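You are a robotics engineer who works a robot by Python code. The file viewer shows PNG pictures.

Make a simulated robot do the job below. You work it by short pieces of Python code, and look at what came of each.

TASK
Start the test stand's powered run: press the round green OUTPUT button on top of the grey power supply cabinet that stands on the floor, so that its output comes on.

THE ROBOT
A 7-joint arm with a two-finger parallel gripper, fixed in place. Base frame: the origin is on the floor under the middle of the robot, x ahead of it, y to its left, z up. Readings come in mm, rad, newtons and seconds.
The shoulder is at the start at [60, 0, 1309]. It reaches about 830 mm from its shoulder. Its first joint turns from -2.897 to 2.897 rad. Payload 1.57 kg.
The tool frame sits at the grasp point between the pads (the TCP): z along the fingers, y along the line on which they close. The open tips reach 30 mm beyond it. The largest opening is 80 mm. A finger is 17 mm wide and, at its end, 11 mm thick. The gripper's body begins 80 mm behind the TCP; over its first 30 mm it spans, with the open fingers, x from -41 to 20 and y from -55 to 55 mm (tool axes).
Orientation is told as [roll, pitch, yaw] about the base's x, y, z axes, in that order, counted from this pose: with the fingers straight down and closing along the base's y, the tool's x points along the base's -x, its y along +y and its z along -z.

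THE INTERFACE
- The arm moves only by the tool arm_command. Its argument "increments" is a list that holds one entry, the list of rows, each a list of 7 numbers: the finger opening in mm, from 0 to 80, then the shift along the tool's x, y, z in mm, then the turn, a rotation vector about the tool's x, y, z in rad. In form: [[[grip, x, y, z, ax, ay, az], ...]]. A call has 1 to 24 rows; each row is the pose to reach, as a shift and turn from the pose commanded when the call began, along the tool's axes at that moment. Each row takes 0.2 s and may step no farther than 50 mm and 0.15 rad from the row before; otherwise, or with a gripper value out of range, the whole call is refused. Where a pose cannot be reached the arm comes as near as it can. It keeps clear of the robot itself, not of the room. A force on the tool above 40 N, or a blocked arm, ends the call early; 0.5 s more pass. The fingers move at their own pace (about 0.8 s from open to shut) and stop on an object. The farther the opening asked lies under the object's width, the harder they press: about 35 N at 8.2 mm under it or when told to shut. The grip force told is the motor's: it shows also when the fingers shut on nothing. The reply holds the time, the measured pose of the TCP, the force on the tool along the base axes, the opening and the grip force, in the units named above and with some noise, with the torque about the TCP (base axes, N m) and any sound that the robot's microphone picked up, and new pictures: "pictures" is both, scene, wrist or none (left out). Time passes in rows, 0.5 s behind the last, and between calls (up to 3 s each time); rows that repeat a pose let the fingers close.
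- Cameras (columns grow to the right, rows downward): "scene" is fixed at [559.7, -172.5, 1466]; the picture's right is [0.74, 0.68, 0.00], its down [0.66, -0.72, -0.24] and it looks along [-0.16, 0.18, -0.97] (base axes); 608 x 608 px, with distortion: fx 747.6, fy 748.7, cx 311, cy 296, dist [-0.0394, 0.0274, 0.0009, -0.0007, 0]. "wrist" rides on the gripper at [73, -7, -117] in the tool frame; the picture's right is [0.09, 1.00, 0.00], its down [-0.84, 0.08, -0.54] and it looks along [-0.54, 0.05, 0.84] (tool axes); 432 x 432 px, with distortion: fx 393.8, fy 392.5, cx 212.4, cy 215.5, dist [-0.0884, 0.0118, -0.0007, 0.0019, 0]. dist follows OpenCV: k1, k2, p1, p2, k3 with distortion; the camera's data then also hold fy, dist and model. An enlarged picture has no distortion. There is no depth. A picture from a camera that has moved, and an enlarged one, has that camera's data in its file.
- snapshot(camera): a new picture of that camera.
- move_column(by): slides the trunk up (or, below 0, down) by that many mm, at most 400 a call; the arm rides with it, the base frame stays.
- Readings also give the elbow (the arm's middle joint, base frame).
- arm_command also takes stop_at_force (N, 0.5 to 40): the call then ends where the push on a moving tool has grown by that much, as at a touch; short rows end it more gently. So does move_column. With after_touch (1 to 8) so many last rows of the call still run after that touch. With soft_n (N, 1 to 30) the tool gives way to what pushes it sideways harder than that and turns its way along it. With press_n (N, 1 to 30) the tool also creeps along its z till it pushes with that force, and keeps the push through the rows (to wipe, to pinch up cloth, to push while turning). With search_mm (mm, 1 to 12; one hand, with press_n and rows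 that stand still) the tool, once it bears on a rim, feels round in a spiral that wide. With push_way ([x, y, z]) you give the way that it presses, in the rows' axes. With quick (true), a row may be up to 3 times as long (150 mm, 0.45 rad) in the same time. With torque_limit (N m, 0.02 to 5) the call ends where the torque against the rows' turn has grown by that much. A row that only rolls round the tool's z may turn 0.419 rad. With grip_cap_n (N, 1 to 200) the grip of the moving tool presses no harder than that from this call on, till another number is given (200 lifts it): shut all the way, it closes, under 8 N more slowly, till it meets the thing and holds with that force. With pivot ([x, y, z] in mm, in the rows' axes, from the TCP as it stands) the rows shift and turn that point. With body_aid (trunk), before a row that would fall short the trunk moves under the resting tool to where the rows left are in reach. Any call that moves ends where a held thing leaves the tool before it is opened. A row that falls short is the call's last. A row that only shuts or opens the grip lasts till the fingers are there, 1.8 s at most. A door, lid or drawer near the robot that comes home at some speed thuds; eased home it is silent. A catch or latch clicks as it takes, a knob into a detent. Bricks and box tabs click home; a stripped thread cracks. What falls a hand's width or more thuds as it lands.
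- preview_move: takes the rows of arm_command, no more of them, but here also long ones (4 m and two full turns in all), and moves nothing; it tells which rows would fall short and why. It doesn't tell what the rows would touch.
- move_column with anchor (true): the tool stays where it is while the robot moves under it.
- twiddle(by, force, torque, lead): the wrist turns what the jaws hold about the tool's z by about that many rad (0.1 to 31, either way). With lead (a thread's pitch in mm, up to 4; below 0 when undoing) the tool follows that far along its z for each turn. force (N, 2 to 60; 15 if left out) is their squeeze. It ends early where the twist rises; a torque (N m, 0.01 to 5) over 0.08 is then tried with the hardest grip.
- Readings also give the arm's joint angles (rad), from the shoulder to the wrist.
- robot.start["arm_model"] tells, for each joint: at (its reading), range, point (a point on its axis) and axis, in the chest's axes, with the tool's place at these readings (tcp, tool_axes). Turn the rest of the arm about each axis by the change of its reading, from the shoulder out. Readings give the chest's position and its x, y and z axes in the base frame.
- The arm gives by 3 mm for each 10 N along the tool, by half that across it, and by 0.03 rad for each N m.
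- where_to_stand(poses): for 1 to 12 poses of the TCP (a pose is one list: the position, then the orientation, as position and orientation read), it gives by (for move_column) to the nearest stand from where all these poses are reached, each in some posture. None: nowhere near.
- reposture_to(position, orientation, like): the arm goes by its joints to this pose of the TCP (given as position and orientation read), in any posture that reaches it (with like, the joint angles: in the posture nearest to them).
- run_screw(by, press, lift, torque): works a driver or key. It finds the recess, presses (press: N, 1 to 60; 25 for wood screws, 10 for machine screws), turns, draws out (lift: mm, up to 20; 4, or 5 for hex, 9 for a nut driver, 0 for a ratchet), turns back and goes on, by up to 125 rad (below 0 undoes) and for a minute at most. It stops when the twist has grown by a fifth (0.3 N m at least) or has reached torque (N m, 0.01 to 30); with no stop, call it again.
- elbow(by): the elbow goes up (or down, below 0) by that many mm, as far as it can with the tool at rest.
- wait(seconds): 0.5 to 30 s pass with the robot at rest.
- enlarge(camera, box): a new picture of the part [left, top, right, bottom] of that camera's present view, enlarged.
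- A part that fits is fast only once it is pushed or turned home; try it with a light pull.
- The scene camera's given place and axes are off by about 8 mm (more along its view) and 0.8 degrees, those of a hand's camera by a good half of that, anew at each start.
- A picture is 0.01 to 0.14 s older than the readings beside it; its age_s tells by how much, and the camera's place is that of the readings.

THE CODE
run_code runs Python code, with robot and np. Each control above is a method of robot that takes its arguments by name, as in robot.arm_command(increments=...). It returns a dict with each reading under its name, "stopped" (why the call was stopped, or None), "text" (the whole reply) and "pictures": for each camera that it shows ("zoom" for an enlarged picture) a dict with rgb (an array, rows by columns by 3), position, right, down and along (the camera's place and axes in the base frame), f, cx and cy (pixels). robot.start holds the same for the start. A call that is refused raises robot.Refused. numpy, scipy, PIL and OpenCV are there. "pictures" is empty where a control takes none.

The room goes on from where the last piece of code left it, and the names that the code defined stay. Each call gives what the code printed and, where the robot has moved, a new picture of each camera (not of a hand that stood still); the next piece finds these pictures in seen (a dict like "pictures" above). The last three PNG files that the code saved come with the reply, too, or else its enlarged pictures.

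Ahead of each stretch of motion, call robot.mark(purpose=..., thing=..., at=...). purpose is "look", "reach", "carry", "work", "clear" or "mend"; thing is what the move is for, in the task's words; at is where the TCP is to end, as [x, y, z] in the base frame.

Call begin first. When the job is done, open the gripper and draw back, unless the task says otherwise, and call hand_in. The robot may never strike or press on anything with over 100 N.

Request:
begin()

```text
The code runs in /workdir/runs/start0.
t: 0.0
position: [388.7, 151.1, 882.4]
orientation: [0.0, 0.001, 0.001]
ft_force: [0.4, 0.1, 0.3]
ft_torque: [0.0, -0.01, -0.03]
gripper_width: 80.1
grasp_force: 0.1
joint angles: [-0.337, 0.152, -0.105, 1.826, 0.017, -1.977, 0.447]
elbow: [129.8, 28.5, 1019.1]
trunk travel left (down, up): [-684.0, 306.0]
chest position: [0.9, -0.3, 1309.0]
chest axes: [[1.0, 0.0, 0.0], [0.0, 1.0, 0.0], [0.0, 0.0, 1.0]]
at 0 s; pictures: scene, wrist
```

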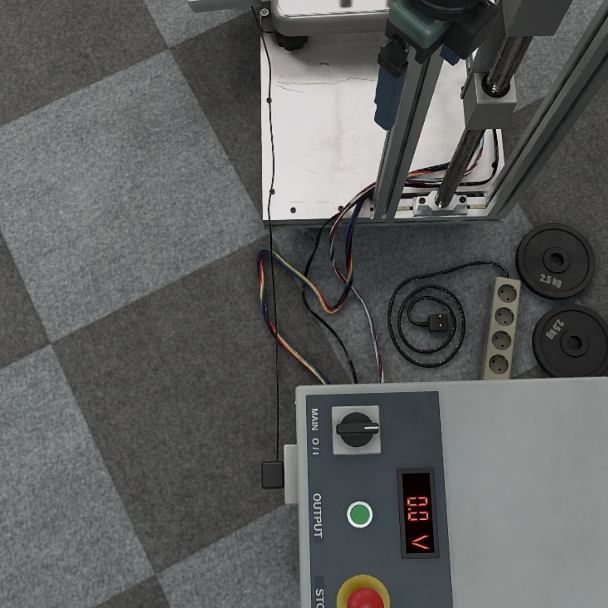

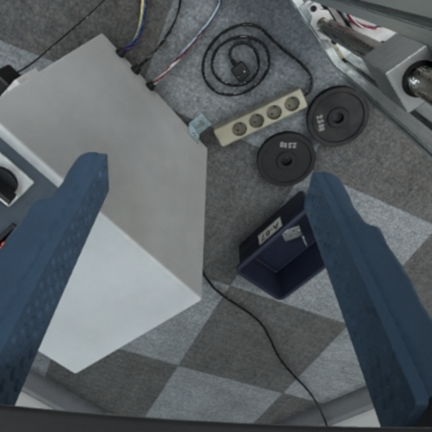

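```python
s=robot.start
print(s.keys())
print(s['text'])
print(s['arm_model'])
for k,p in s['pictures'].items():
    print(k,{a:b for a,b in p.items() if a!='rgb'})
z=robot.enlarge(camera='scene',box=[250,370,490,608])
print(z['text'])
print({a:b for a,b in z['pictures']['zoom'].items() if a!='rgb'})
z2=robot.enlarge(camera='scene',box=[230,0,608,300])
z3=robot.enlarge(camera='wrist',box=[0,30,220,380])
```

```text
dict_keys(['stopped', 'text', 't', 'position', 'orientation', 'ft_force', 'ft_torque', 'gripper_width', 'grasp_force', 'joint angles', 'elbow', 'trunk travel left (down, up)', 'chest position', 'chest axes', 'pictures', 'arm_model'])
t: 0.0
position: [388.7, 151.1, 882.4]
orientation: [0.0, 0.001, 0.001]
ft_force: [0.4, 0.1, 0.3]
ft_torque: [0.0, -0.01, -0.03]
gripper_width: 80.1
grasp_force: 0.1
joint angles: [-0.337, 0.152, -0.105, 1.826, 0.017, -1.977, 0.447]
elbow: [129.8, 28.5, 1019.1]
trunk travel left (down, up): [-684.0, 306.0]
chest position: [0.9, -0.3, 1309.0]
chest axes: [[1.0, 0.0, 0.0], [0.0, 1.0, 0.0], [0.0, 0.0, 1.0]]
{'at': [-0.33667, 0.15219, -0.10402, 1.82561, 0.01728, -1.97693, 0.44646], 'range': [[-2.86234, 2.86234], [-1.15192, 2.16421], [-2.56563, 2.56563], [0.03491, 2.56563], [-2.86234, 2.86234], [-2.00713, 2.00713], [-3.00197, 3.00197]], 'point': [[60.0, 0.0, 90.0], [60.0, 0.0, 0.0], [72.9, 4.5, -89.0], [130.0, 27.8, -292.0], [220.5, 70.6, -281.8], [389.6, 151.5, -201.2], [389.6, 151.5, -271.2]], 'axis': [[0.0, 0.0, -1.0], [0.3304, -0.9438, 0.0], [0.1432, 0.0501, -0.9884], [0.4255, -0.9048, 0.0158], [0.8286, 0.3966, 0.3951], [0.4318, -0.902, -0.0001], [-0.0001, 0.0001, -1.0]], 'slides': [False, False, False, False, False, False, False], 'tcp': [389.5, 151.5, -426.2], 'tool_axes': [[-1.0, 0.0, 0.0001], [0.0, 1.0, 0.0001], [-0.0001, 0.0001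, -1.0]]}
scene {'position': array([ 559.7, -172.5, 1466. ]), 'right': array([0.7374, 0.6754, 0.    ]), 'down': array([ 0.6551, -0.7152, -0.2436]), 'along': array([-0.1645,  0.1796, -0.9699]), 'f': 747.6, 'cx': 311.0, 'cy': 296.0, 'fy': 748.7, 'dist': array([-0.0394,  0.0274,  0.0009, -0.0007,  0.    ]), 'model': 'radial', 'age_s': 0.077}
wrist {'position': array([ 316.5,  145.9, 1001.5]), 'right': array([-0.0942,  0.9956, -0.0012]), 'down': array([0.8357, 0.0797, 0.5434]), 'along': array([ 0.541 ,  0.0501, -0.8395]), 'f': 393.8, 'cx': 212.4, 'cy': 215.5, 'fy': 392.5, 'dist': array([-0.0884,  0.0118, -0.0007,  0.0019,  0.    ]), 'model': 'radial', 'age_s': 0.089}
2.52 times; it has an f, cx and cy of its own
{'position': array([ 559.7, -172.5, 1466. ]), 'right': array([0.7374, 0.6754, 0.    ]), 'down': array([ 0.6551, -0.7152, -0.2436]), 'along': array([-0.1645,  0.1796, -0.9699]), 'f': 1881.2, 'cx': 153.9, 'cy': -183.7, 'age_s': 0.077}
at 0 s; pictures: 002_zoom.png, 003_zoom.png, 004_zoom.png
```

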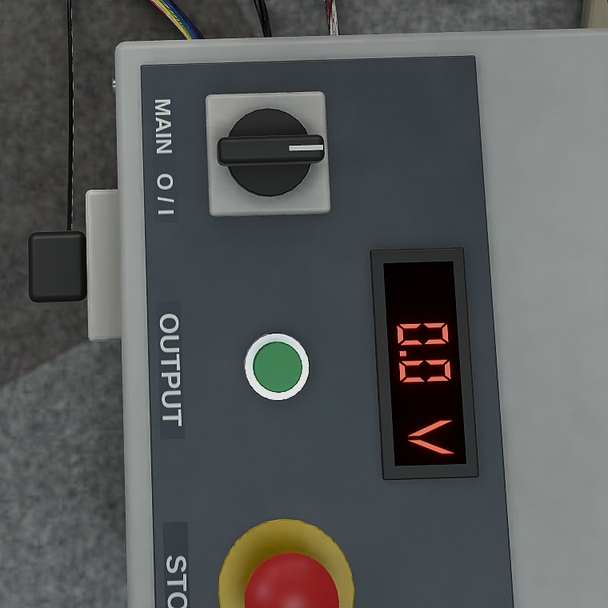

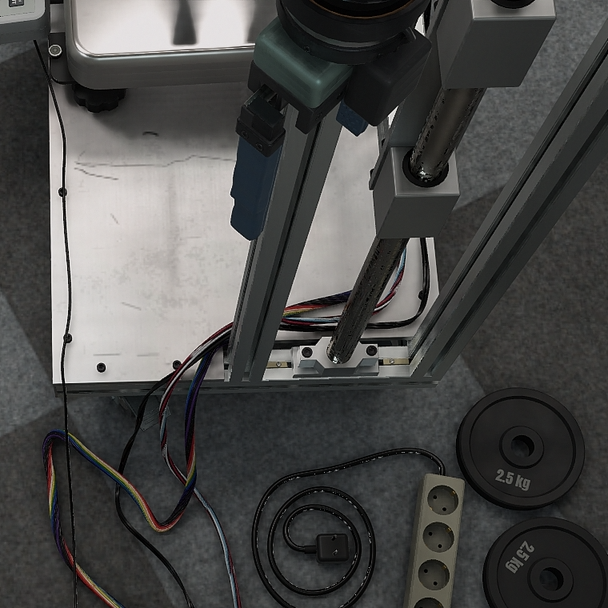

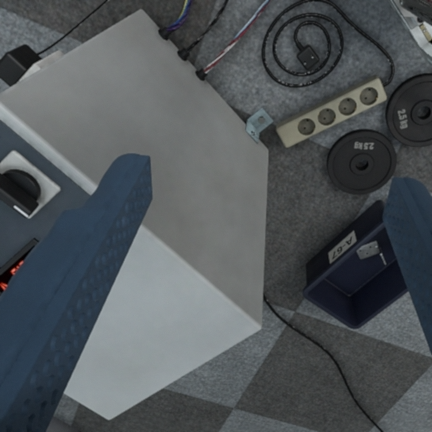

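```python
za=robot.enlarge(camera='wrist',box=[0,130,100,260])
zb=robot.enlarge(camera='scene',box=[290,375,450,535])
zc=robot.enlarge(camera='wrist',box=[0,20,140,160])
for z in (za,zb,zc): print(z['text'],{a:b for a,b in z['pictures']['zoom'].items() if a!='rgb'},z['pictures']['zoom']['rgb'].shape)
```

```text
3.21 times; it has an f, cx and cy of its own {'position': array([ 316.5,  145.9, 1001.5]), 'right': array([-0.0942,  0.9956, -0.0012]), 'down': array([0.8357, 0.0797, 0.5434]), 'along': array([ 0.541 ,  0.0501, -0.8395]), 'f': 1264.1, 'cx': 750.6, 'cy': 284.0, 'age_s': 0.089} (432, 432, 3)
3.78 times; it has an f, cx and cy of its own {'position': array([ 559.7, -172.5, 1466. ]), 'right': array([0.7374, 0.6754, 0.    ]), 'down': array([ 0.6551, -0.7152, -0.2436]), 'along': array([-0.1645,  0.1796, -0.9699]), 'f': 2826.2, 'cx': 79.5, 'cy': -298.3, 'age_s': 0.077} (608, 608, 3)
2.86 times; it has an f, cx and cy of its own {'position': array([ 316.5,  145.9, 1001.5]), 'right': array([-0.0942,  0.9956, -0.0012]), 'down': array([0.8357, 0.0797, 0.5434]), 'along': array([ 0.541 ,  0.0501, -0.8395]), 'f': 1125.1, 'cx': 640.0, 'cy': 590.6, 'age_s': 0.089} (432, 432, 3)
at 0 s; pictures: 005_zoom.png, 006_zoom.png, 007_zoom.png
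```

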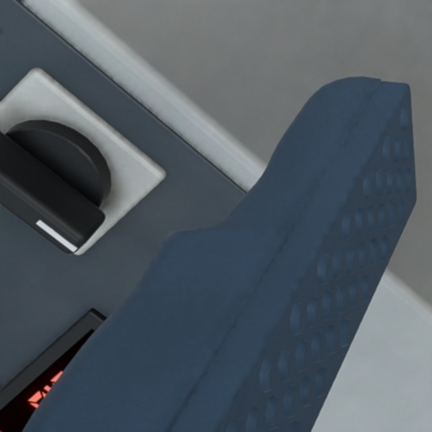

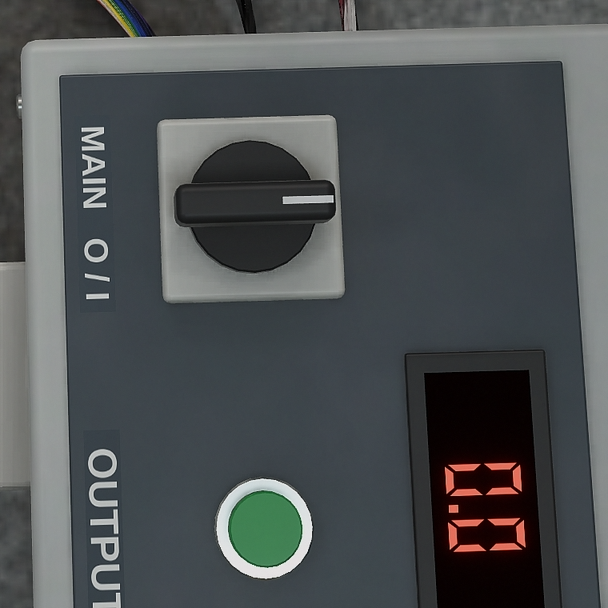

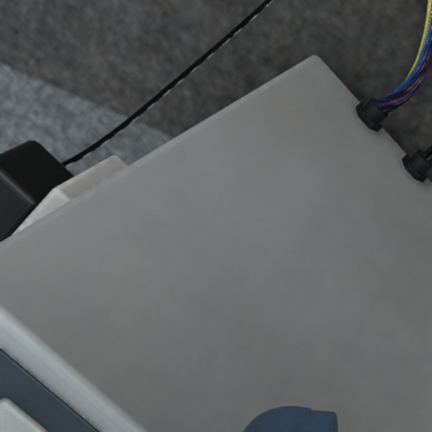

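```python
def ray(p,u,v):
    import cv2
    if 'dist' in p:
        K=np.array([[p['f'],0,p['cx']],[0,p.get('fy',p['f']),p['cy']],[0,0,1]])
        x,y=cv2.undistortPoints(np.array([[[u,v]]],float),K,np.array(p['dist']))[0,0]
    else:
        x=(u-p['cx'])/p['f'];y=(v-p['cy'])/p['f']
    d=x*np.array(p['right'])+y*np.array(p['down'])+np.array(p['along'])
    return np.array(p['position'],float),d/np.linalg.norm(d)
def tri(*rs):
    A=np.zeros((3,3));b=np.zeros(3)
    for o,d in rs:
        M=np.eye(3)-np.outer(d,d);A+=M;b+=M@o
    X=np.linalg.solve(A,b)
    return X,[round(float(np.linalg.norm(np.cross(X-o,d))),1) for o,d in rs]
def atz(r,z):
    o,d=r;return o+d*(z-o[2])/d[2]
A=za['pictures']['zoom'];B=zb['pictures']['zoom']
for n,a,b in [('plate TL',(37,67),(158,121)),('plate TR',(167,174),(336,115)),('plate BR',(79,255),(345,297)),('mark end',(75,249),(333,199)),('mark in',(38,222),(283,200)),('disp',(92,309),(405,353))]:
    print(n,tri(ray(A,*a),ray(B,*b)))
for zz in (680,700,720,740,760):
    print(zz,atz(ray(B,265.5,528.5),zz), np.linalg.norm(atz(ray(B,229,528.5),zz)-atz(ray(B,302,528.5),zz)))
```

```text
plate TL (array([518.97890153, -91.07617253, 581.85937876]), [0.6, 0.6])
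plate TR (array([558.64884837, -52.06339335, 581.22107066]), [0.7, 0.7])
plate BR (array([597.51733134, -91.73130795, 581.87845387]), [1.1, 1.1])
mark end (array([574.68333058, -75.42410424, 612.32141822]), [1.0, 1.0])
mark in (array([563.88988661, -85.82451712, 613.17639542]), [1.0, 1.0])
disp (array([622.34489164, -91.59935962, 582.23270468]), [1.6, 1.6])
680 [ 616.83165751 -161.31249066  680.        ] 19.49873919443332
700 [ 615.37792576 -161.59716011  700.        ] 19.002588069892965
720 [ 613.92419402 -161.88182956  720.        ] 18.506436945352778
740 [ 612.47046228 -162.16649901  740.        ] 18.010285820812403
760 [ 611.01673053 -162.45116846  760.        ] 17.51413469627215
at 0 s; pictures: none, as the robot has not moved
```

```python
from scipy.spatial.transform import Rotation as Ro
R0=np.diag([-1.,1,-1])
def Rof(o): return Ro.from_euler('xyz',o).as_matrix()@R0
def oof(R): return Ro.from_matrix(R@R0.T).as_euler('xyz')
btn=atz(ray(B,265.5,528.5),586);print(btn)
P0=np.array(s['position']);Rs=Rof(s['orientation'])
for uv in [(408,84),(416,200),(380,80),(300,430)]:
    o,d=ray(A,*uv);o=Rs.T@(o-P0);d=Rs.T@d
    print(uv,o+d*(-40-o[1])/d[1])
for yaw in (0,-0.28):
  for pit in (0,-0.15,-0.25,-0.35):
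    R=Rof([0,pit,yaw]);t=btn-R[:,2]*30
    poses=[list(t+[0,0,h])+[0,pit,yaw] for h in (-8,40,100)]
    print(yaw,pit,R[:,2].round(2),robot.where_to_stand(poses=[[float(x) for x in p] for p in poses])['text'])
zd=robot.enlarge(camera='scene',box=[325,480,395,550])
ze=robot.enlarge(camera='scene',box=[350,20,480,150])
zf=robot.enlarge(camera='wrist',box=[280,0,432,250])
```

```text
[ 623.6641967  -159.97454425  586.        ]
(408, 84) [  7.15602449 -40.          19.50485643]
(416, 200) [ -8.96582511 -40.          20.11701834]
(380, 80) [ 12.93347737 -40.           7.62295689]
(300, 430) [ -6.7270438  -40.         -27.72757159]
0 0 [ 0.  0. -1.] by: None
0 -0.15 [ 0.15  0.   -0.99] by: -400.0
0 -0.25 [ 0.25  0.   -0.97] by: -400.0
0 -0.35 [ 0.34  0.   -0.94] by: -400.0
-0.28 0 [ 0.  0. -1.] by: None
-0.28 -0.15 [ 0.14 -0.04 -0.99] by: -400.0
-0.28 -0.25 [ 0.24 -0.07 -0.97] by: -400.0
-0.28 -0.35 [ 0.33 -0.09 -0.94] by: -400.0
at 0 s; pictures: scene, wrist, 016_zoom.png, 017_zoom.png, 018_zoom.png
```

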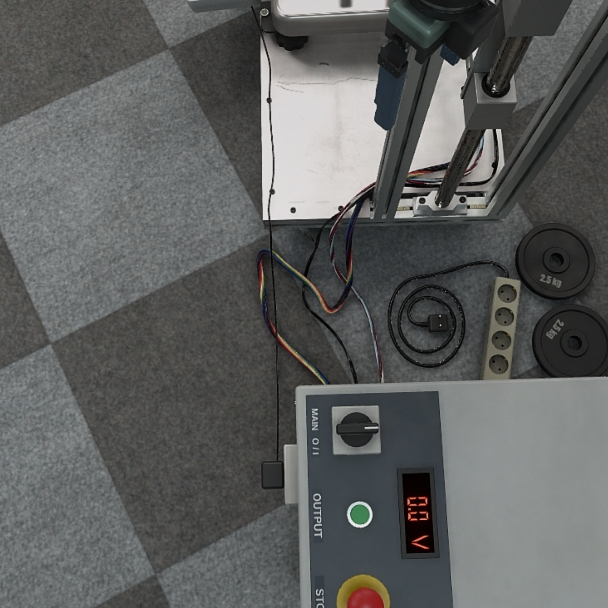

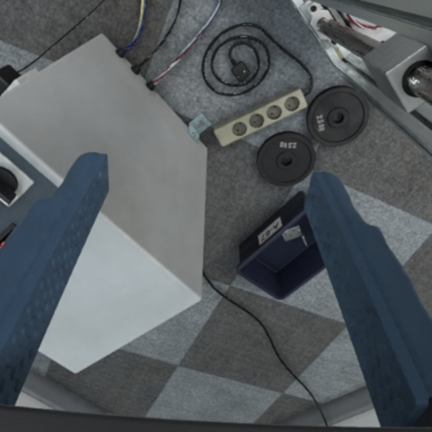

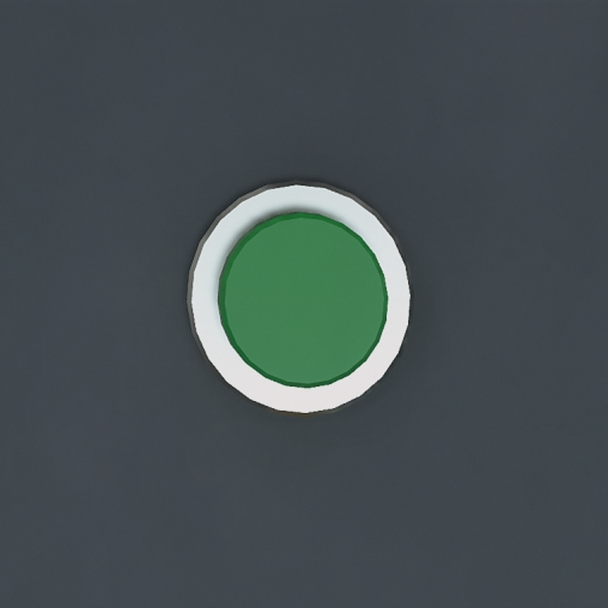

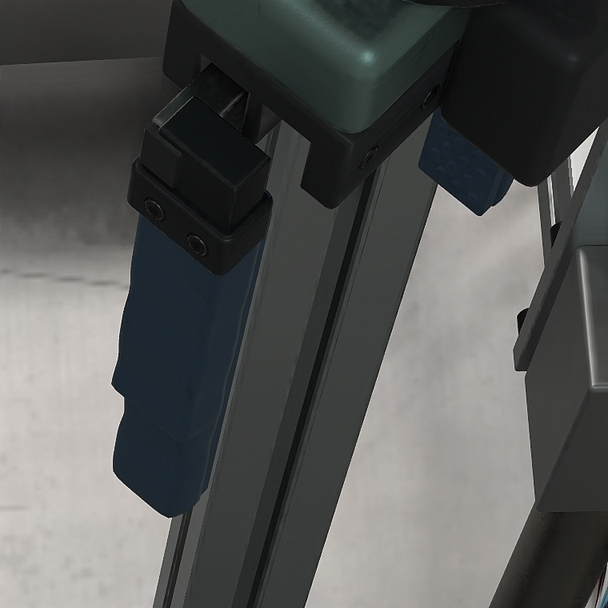

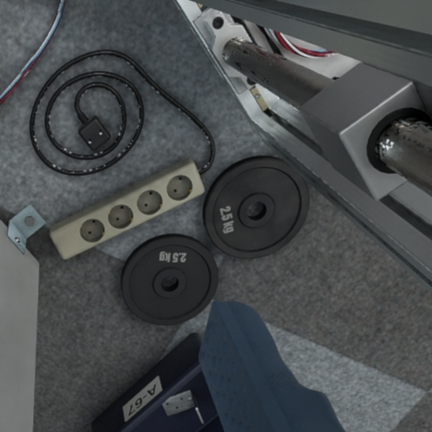

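```python
zl=robot.enlarge(camera='wrist',box=[60,135,132,207])
zr=robot.enlarge(camera='wrist',box=[285,155,357,227])
zs=robot.enlarge(camera='wrist',box=[285,0,432,147])
S=s['pictures']['scene'];W=s['pictures']['wrist']
print('rod base',tri(ray(S,440,205),ray(W,322,25)))
print('weight1',tri(ray(S,557,260),ray(W,338,117)))
print('weight2',tri(ray(S,574,342),ray(W,286,160)))
print('plug',tri(ray(S,437,323),ray(W,240,71)))
def row(Pc,Rc,P,R,g):
    return [float(g)]+[float(x) for x in Rc.T@(np.array(P)-Pc)]+[float(x) for x in Ro.from_matrix(Rc.T@R).as_rotvec()]
for pit in (-0.15,-0.2,-0.25,-0.3,-0.35):
    R=Rof([0,pit,-0.28]);t=btn-R@np.array([6,0,30])
    for zz in (920,882,840):
        print(pit,zz,robot.preview_move(increments=[[row(P0,Rs,[t[0],t[1],zz],R,0)]])['text'])
```

```text
rod base (array([393.30794364, 378.13000845, 119.8258153 ]), [1.6, 1.6])
weight1 (array([635.60075798, 520.85301194, -47.86942744]), [1.9, 1.9])
weight2 (array([767.20072586, 395.52668928, -22.32530858]), [2.3, 2.3])
plug (array([535.05591906, 234.56307321, -20.40079247]), [0.4, 0.4])
-0.15 920 every row is in reach
-0.15 882 every row is in reach
-0.15 840 would fall short: row 1 (row 1: the arm is stretched; short by 4.0 mm and 0.0 rad; the last pose is in reach with the trunk moved by -50.0 mm; with body_aid the robot looks for a place from which the rows are in reach)
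-0.2 920 every row is in reach
-0.2 882 every row is in reach
-0.2 840 every row is in reach
-0.25 920 every row is in reach
-0.25 882 every row is in reach
-0.25 840 every row is in reach
-0.3 920 every row is in reach
-0.3 882 every row is in reach
-0.3 840 every row is in reach
-0.35 920 every row is in reach
-0.35 882 every row is in reach
-0.35 840 every row is in reach
at 0 s; pictures: scene, wrist, 020_zoom.png, 021_zoom.png, 022_zoom.png
```

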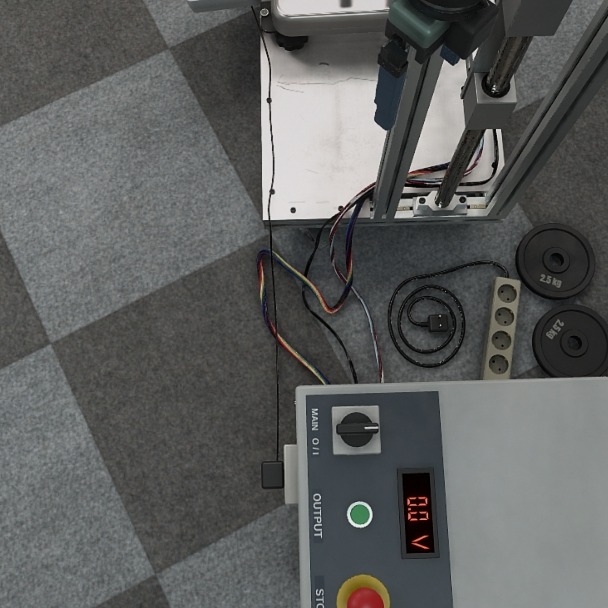

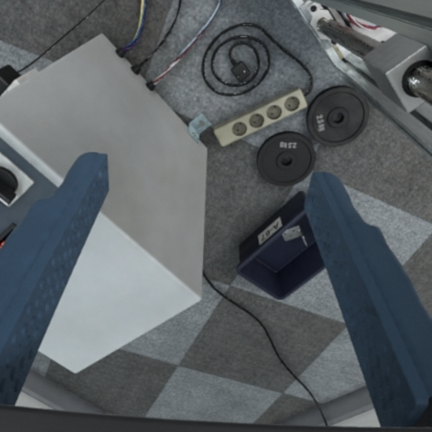

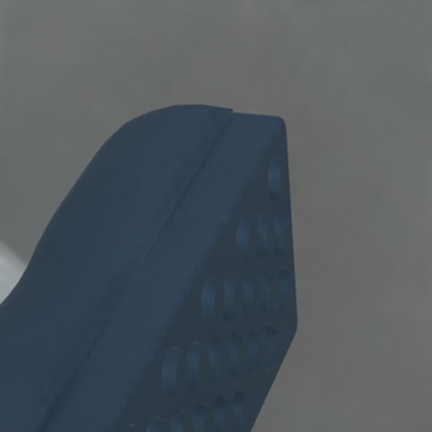

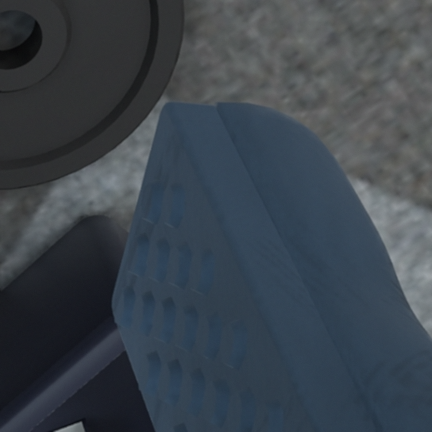

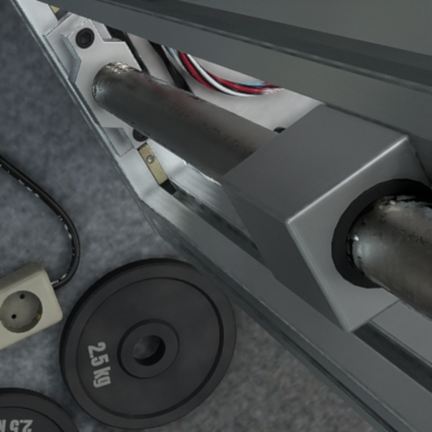

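```python
L=zl['pictures']['zoom'];Rr=zr['pictures']['zoom']
for p,uv,y in [(L,(285,118),-40),(L,(297,330),-40),(Rr,(164,103),40),(Rr,(112,312),40)]:
    o,d=ray(p,*uv);o=Rs.T@(o-P0);d=Rs.T@d
    print(uv,(o+d*(y-o[1])/d[1]).round(1),(o+d*(30-o[2])/d[2]).round(1))
Rp=Rof([0,-0.25,-0.28]);tipoff=np.array([6,0,28.])
t=btn-Rp@tipoff
T1=np.array([t[0],t[1],900.])
def path(Pc,Rc,P,R,n,g0,g1):
    rv=Ro.from_matrix(Rc.T@R).as_rotvec();rows=[]
    for i in range(1,n+1):
        u=i/n;a=u*u*(3-2*u)
        rows.append(row(Pc,Rc,Pc+(P-Pc)*a,Rc@Ro.from_rotvec(rv*a).as_matrix(),g0+(g1-g0)*min(1,u*1.5)))
    return rows
rows=path(P0,Rs,T1,Rp,14,80,0)
pv=robot.preview_move(increments=[rows])['text'];print(pv)
if pv.startswith('every'):
    robot.mark(purpose='reach',thing='green OUTPUT button',at=[float(x) for x in T1])
    r1=robot.arm_command(increments=[rows],pictures='both');print(T1,r1['text'])
```

```text
(285, 118) [  6.8 -40.   20.4] [  2.2 -42.4  30. ]
(297, 330) [ -9.3 -40.   20.3] [-15.  -42.4  30. ]
(164, 103) [ 7.4 40.  18.5] [ 2.  43.8 30. ]
(112, 312) [-8.6 40.  18.1] [-15.6  43.9  30. ]
every row is in reach
[ 622.59373824 -159.66672929  900.        ] t: 3.2
position: [624.2, -160.9, 901.0]
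orientation: [0.003, -0.25, -0.282]
ft_force: [0.1, -0.3, 0.5]
ft_torque: [0.04, 0.02, 0.01]
gripper_width: 0.2
grasp_force: 27.2
joint angles: [0.211, 0.768, 0.141, 0.923, -0.087, -1.438, -0.044]
elbow: [284.6, -53.0, 1114.7]
joints allow a turn about the tool's z of: [3.316, -3.142]
trunk travel left (down, up): [-684.0, 306.0]
chest position: [0.9, -0.3, 1309.0]
chest axes: [[1.0, 0.0, 0.0], [0.0, 1.0, 0.0], [0.0, 0.0, 1.0]]
at 3 s; pictures: scene, wrist
```

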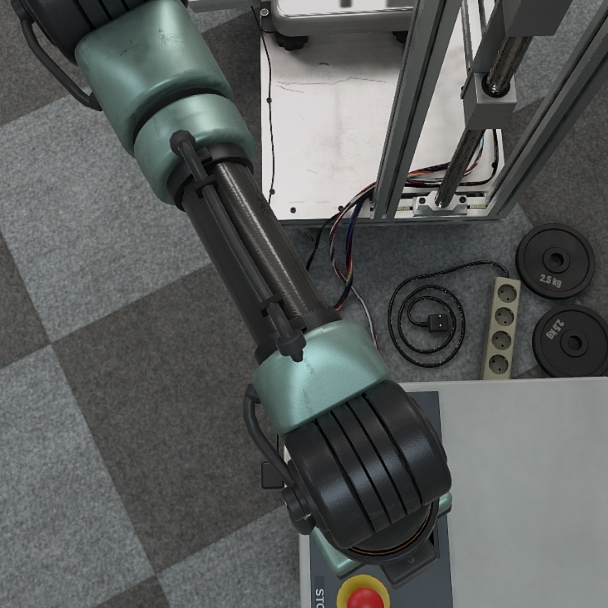

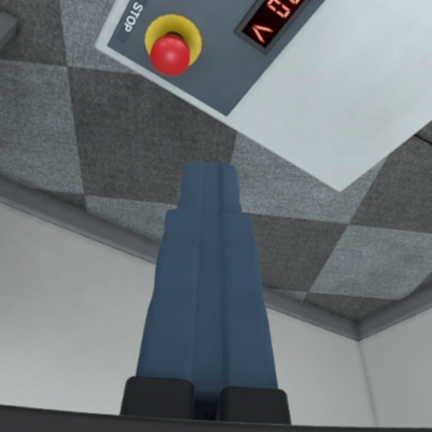

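```python
W1=seen['wrist']
zg=robot.enlarge(camera='wrist',box=[200,0,330,130])
zh=robot.enlarge(camera='wrist',box=[170,125,250,205])
G=zg['pictures']['zoom'];H=zh['pictures']['zoom']
print(tri(ray(W,76,372),ray(W1,341,190)))
```

```text
(array([941.30680086, -39.87145767, 581.07671192]), [0.6, 0.6])
at 3 s; pictures: 042_zoom.png, 043_zoom.png
```

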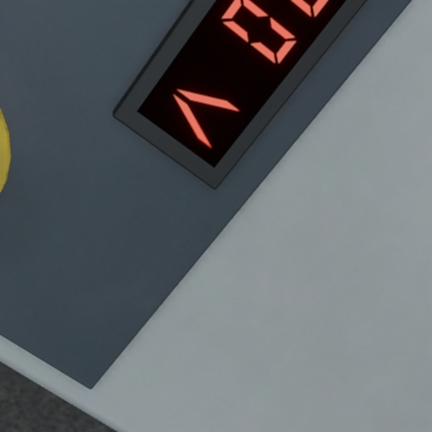

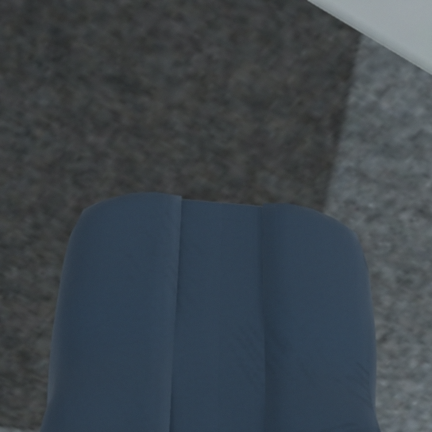

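```python
Z=z['pictures']['zoom'] if False else None
Z0=dict(position=S['position'],right=S['right'],down=S['down'],along=S['along'],f=1881.2,cx=153.9,cy=-183.7)
for a,b in [((137,111),(395,465)),((214,167),(467,463))]:
    print(atz(ray(G,*a),585).round(1),atz(ray(Z0,*b),585).round(1))
robot.mark(purpose='reach',thing='green OUTPUT button',at=[float(T1[0]),float(T1[1]),665.])
r2=robot.move_column(by=-235);print(r2['text'])
```

```text
[ 688.9 -150.5  585. ] [ 690.  -156.2  585. ]
[ 711.5 -127.8  585. ] [ 713.1 -133.9  585. ]
t: 6.5
position: [624.1, -160.8, 667.8]
orientation: [0.002, -0.252, -0.282]
ft_force: [-0.9, 0.1, -0.6]
ft_torque: [-0.02, 0.05, 0.01]
gripper_width: 0.2
grasp_force: 27.5
joint angles: [0.211, 0.766, 0.138, 0.932, -0.086, -1.442, -0.042]
elbow: [288.4, -53.8, 876.3]
trunk travel left (down, up): [-449.0, 541.0]
chest position: [-1.1, -0.7, 1074.4]
chest axes: [[1.0, 0.0, 0.0001], [0.0, 1.0, 0.0], [-0.0001, 0.0, 1.0]]
at 7 s; pictures: scene, wrist
```

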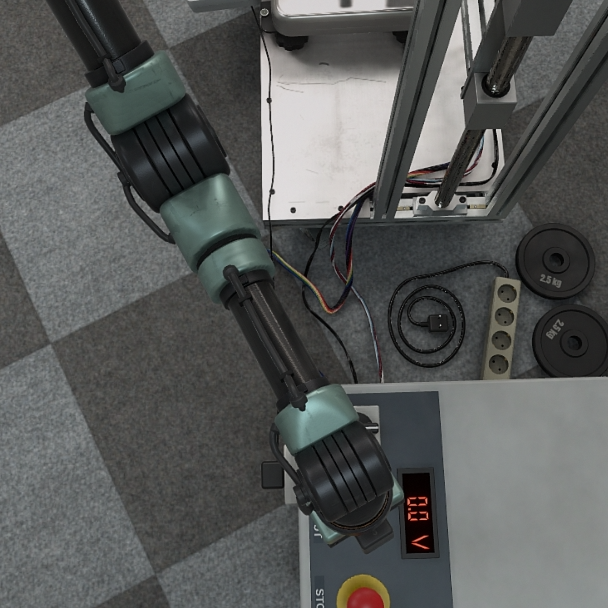

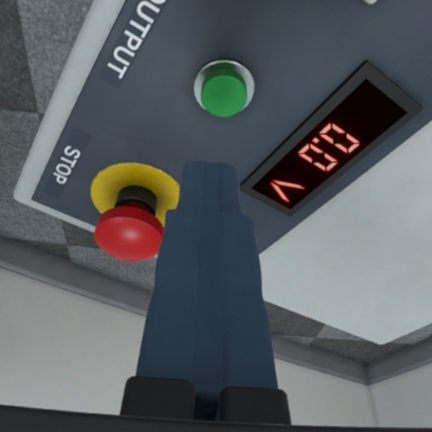

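```python
W2=seen['wrist']
zi=robot.enlarge(camera='wrist',box=[185,50,265,130]);I=zi['pictures']['zoom']
zj=robot.enlarge(camera='wrist',box=[232,40,432,240]);J=zj['pictures']['zoom']
print({a:b for a,b in I.items() if a!='rgb'})
```

```text
{'position': array([ 527. , -139.3,  762.4]), 'right': array([ 0.1908,  0.9814, -0.0214]), 'down': array([ 0.6704, -0.1144,  0.7332]), 'along': array([ 0.717 , -0.1542, -0.6797]), 'f': 2060.2, 'cx': 149.7, 'cy': 882.4, 'age_s': 0.086}
at 7 s; pictures: 046_zoom.png, 047_zoom.png
```

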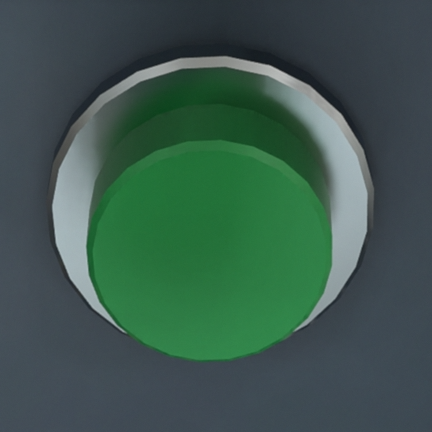

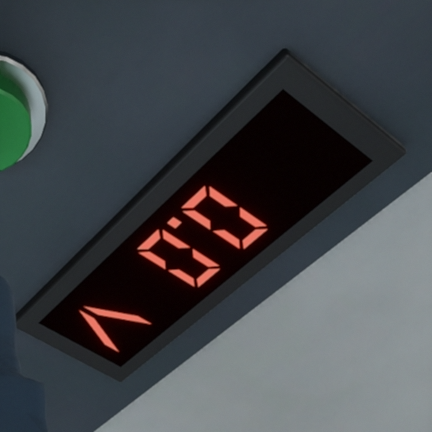

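```python
print('disp c1',tri(ray(G,137,111),ray(J,39,323)))
print('disp c2',tri(ray(G,214,167),ray(J,120,367)))
print('disp near',tri(ray(A,92,309),ray(J,288,52)))
print('btn scene+wrist',tri(ray(I,210,254),ray(zd['pictures']['zoom'],305,300.5)))
for zz in (585,590,595,600):
    print(zz,atz(ray(I,210,254),zz).round(1),'dia',np.linalg.norm(atz(ray(I,87,252),zz)-atz(ray(I,333,252),zz)).round(1))
# protrusion: near edge top (210,141), near edge base (212,104)
e=atz(ray(I,210,141),593);o,d=ray(I,212,104)
h=np.linalg.norm((e-o)[:2])/np.linalg.norm(d[:2]);print('base',o+d*h,e)
P1=np.array(r1['position']);R1=Rof(r1['orientation'])
o,d=ray(H,222,202);o=R1.T@(o-P1);d=R1.T@d
for zt in (19.5,25,30):print('tip',(o+d*(zt-o[2])/d[2]).round(1))
```

```text
disp c1 (array([ 685.28577338, -150.51852972,  594.14453954]), [0.3, 0.3])
disp c2 (array([ 707.55501858, -128.65989897,  593.79156449]), [0.6, 0.6])
disp near (array([620.28748935, -87.87346936, 587.00351553]), [0.1, 0.1])
btn scene+wrist (array([ 623.9438585 , -158.20511685,  592.44609139]), [1.9, 1.9])
585 [ 628.7 -157.1  585. ] dia 23.4
590 [ 625.8 -156.6  590. ] dia 22.7
595 [ 622.9 -156.1  595. ] dia 22.1
600 [ 620.1 -155.6  600. ] dia 21.4
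base [ 613.38642753 -154.25960481  586.23743753] [ 613.35747887 -154.42582166  593.        ]
tip [ 9.4 -1.2 19.5]
tip [ 6.9 -1.  25. ]
tip [ 4.6 -0.8 30. ]
at 7 s; pictures: none, as the robot has not moved
```

```python
Pc=np.array(r2['position']);Rc=Rof(r2['orientation'])
aim=np.array([623.5,-156.2])
rows=[]
for a,zz in [(0.2,663),(0.45,658),(0.7,653),(0.9,648),(1,643),(1,638),(1,634)]:
    xy=Pc[:2]+(aim-Pc[:2])*a;rows.append(row(Pc,Rc,[xy[0],xy[1],zz],Rc,0))
for zz in np.arange(632,599,-2.): rows.append(row(Pc,Rc,[aim[0],aim[1],zz],Rc,0))
def red(p):
    a=p['rgb'][470:558,404:436].astype(int);return int(((a[...,0]>130)&(a[...,0]>a[...,2]+50)).sum())
n0=red(seen['scene'])
pv=robot.preview_move(increments=[rows])['text'];print(len(rows),pv,n0)
if pv.startswith('every'):
    robot.mark(purpose='work',thing='green OUTPUT button',at=[623.5,-156.2,612.])
    r3=robot.arm_command(increments=[rows],stop_at_force=11,pictures='both');print(r3['text'])
    n1=red(r3['pictures']['scene']);print(n0,n1)
    from PIL import Image
    Image.fromarray(r3['pictures']['wrist']['rgb']).save('press_wrist.png')
    if n1>n0*1.15:
        P3=np.array(r3['position']);R3=Rof(r3['orientation'])
        T4=P3+np.array([-25,7,100.])
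        robot.mark(purpose='clear',thing='green OUTPUT button',at=[float(x) for x in T4])
        rr=path(P3,R3,T4,R3,7,0,0)
        for q,g in zip(rr,[0,0,0,20,45,70,80]): q[0]=float(g)
        r4=robot.arm_command(increments=[rr]);print(r4['text'])
```

```text
24 every row is in reach 217
t: 10.6
position: [624.7, -156.6, 619.8]
orientation: [0.003, -0.25, -0.284]
ft_force: [-1.9, 1.2, 4.2]
ft_torque: [0.02, 0.07, -0.03]
gripper_width: 0.2
grasp_force: 27.1
joint angles: [0.216, 0.775, 0.136, 0.756, -0.087, -1.276, -0.028]
elbow: [285.8, -54.2, 882.3]
joints allow a turn about the tool's z of: [3.316, -3.142]
trunk travel left (down, up): [-450.0, 540.0]
chest position: [-1.4, -0.6, 1074.3]
chest axes: [[1.0, 0.0, 0.0006], [0.0, 1.0, -0.0002], [-0.0006, 0.0002, 1.0]]
heard: click
stopped in row 18: the force on the tool changed by as much as was asked; the commanded pose now lies on the row's line, as far along as the tool got
217 268
t: 12.5
position: [598.1, -148.9, 718.7]
orientation: [0.002, -0.252, -0.282]
ft_force: [0.4, 0.3, -0.6]
ft_torque: [0.0, -0.03, 0.02]
gripper_width: 80.1
grasp_force: 0.1
joint angles: [0.187, 0.677, 0.134, 1.255, -0.08, -1.677, -0.04]
elbow: [266.1, -44.0, 858.7]
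joints allow a turn about the tool's z of: [3.491, -3.491]
trunk travel left (down, up): [-450.0, 540.0]
chest position: [-1.0, -0.7, 1074.4]
chest axes: [[1.0, 0.0, -0.0001], [0.0, 1.0, 0.0], [0.0001, 0.0, 1.0]]
at 12 s; pictures: scene, wrist, press_wrist.png
```

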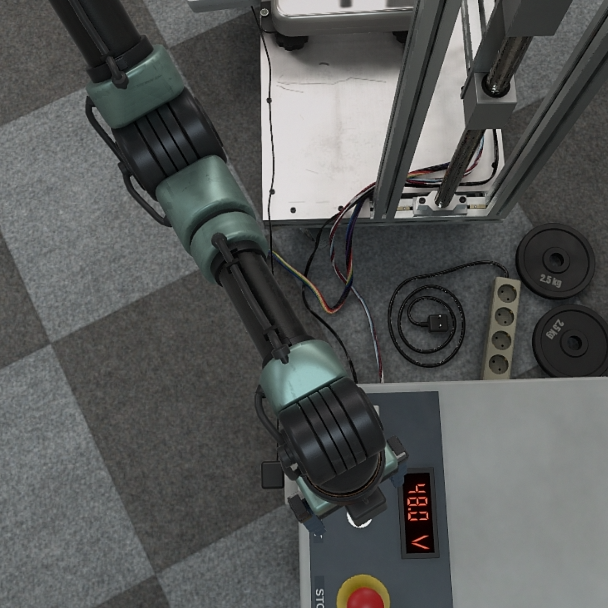

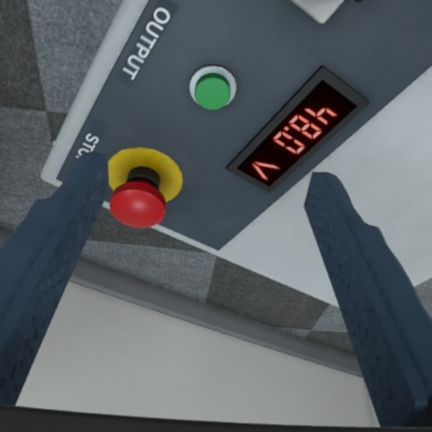

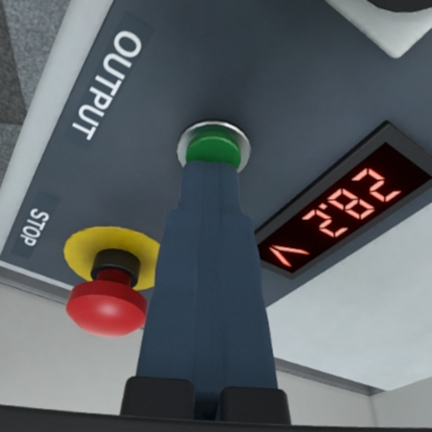

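```python
w=robot.wait(seconds=2);print(w['text'])
zk=robot.enlarge(camera='scene',box=[250,370,490,608])
zm=robot.enlarge(camera='wrist',box=[90,0,390,260])
```

```text
t: 14.5
position: [598.0, -148.9, 719.0]
orientation: [0.002, -0.252, -0.282]
ft_force: [-0.2, -0.7, 0.1]
mean force: [0.0, 0.0, -0.1]
ft_torque: [0.0, -0.01, -0.02]
gripper_width: 80.1
grasp_force: 0.0
joint angles: [0.187, 0.677, 0.134, 1.257, -0.08, -1.677, -0.04]
elbow: [266.1, -44.0, 858.7]
trunk travel left (down, up): [-450.0, 540.0]
chest position: [-1.0, -0.7, 1074.4]
chest axes: [[1.0, 0.0, 0.0], [0.0, 1.0, 0.0], [0.0, 0.0, 1.0]]
at 14 s; pictures: scene, wrist, 053_zoom.png, 054_zoom.png
```

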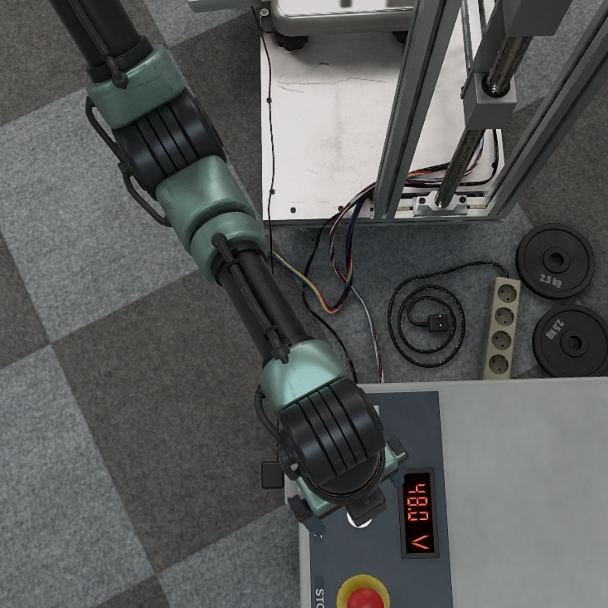

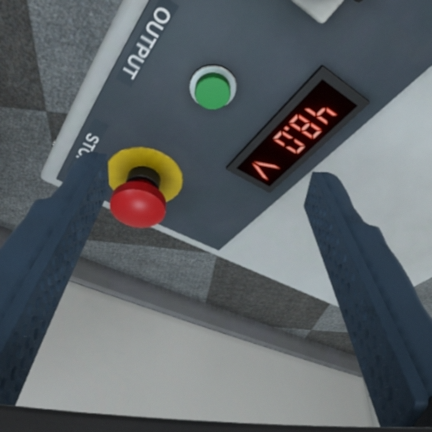

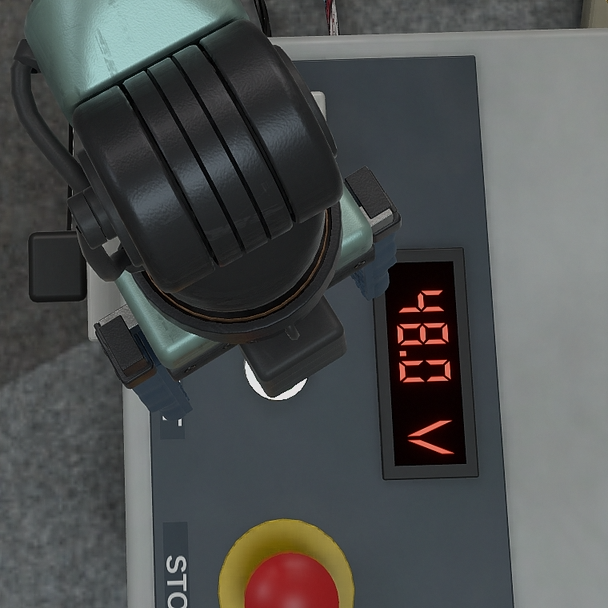

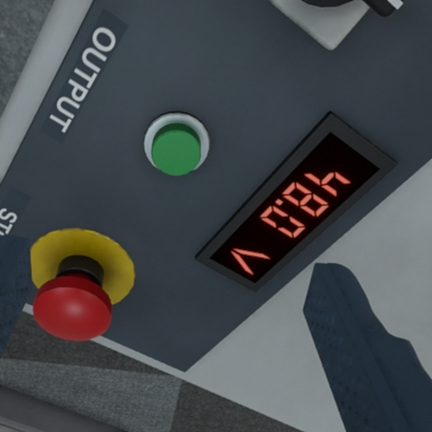

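Request:
hand_in()

```text
Handed in.
```

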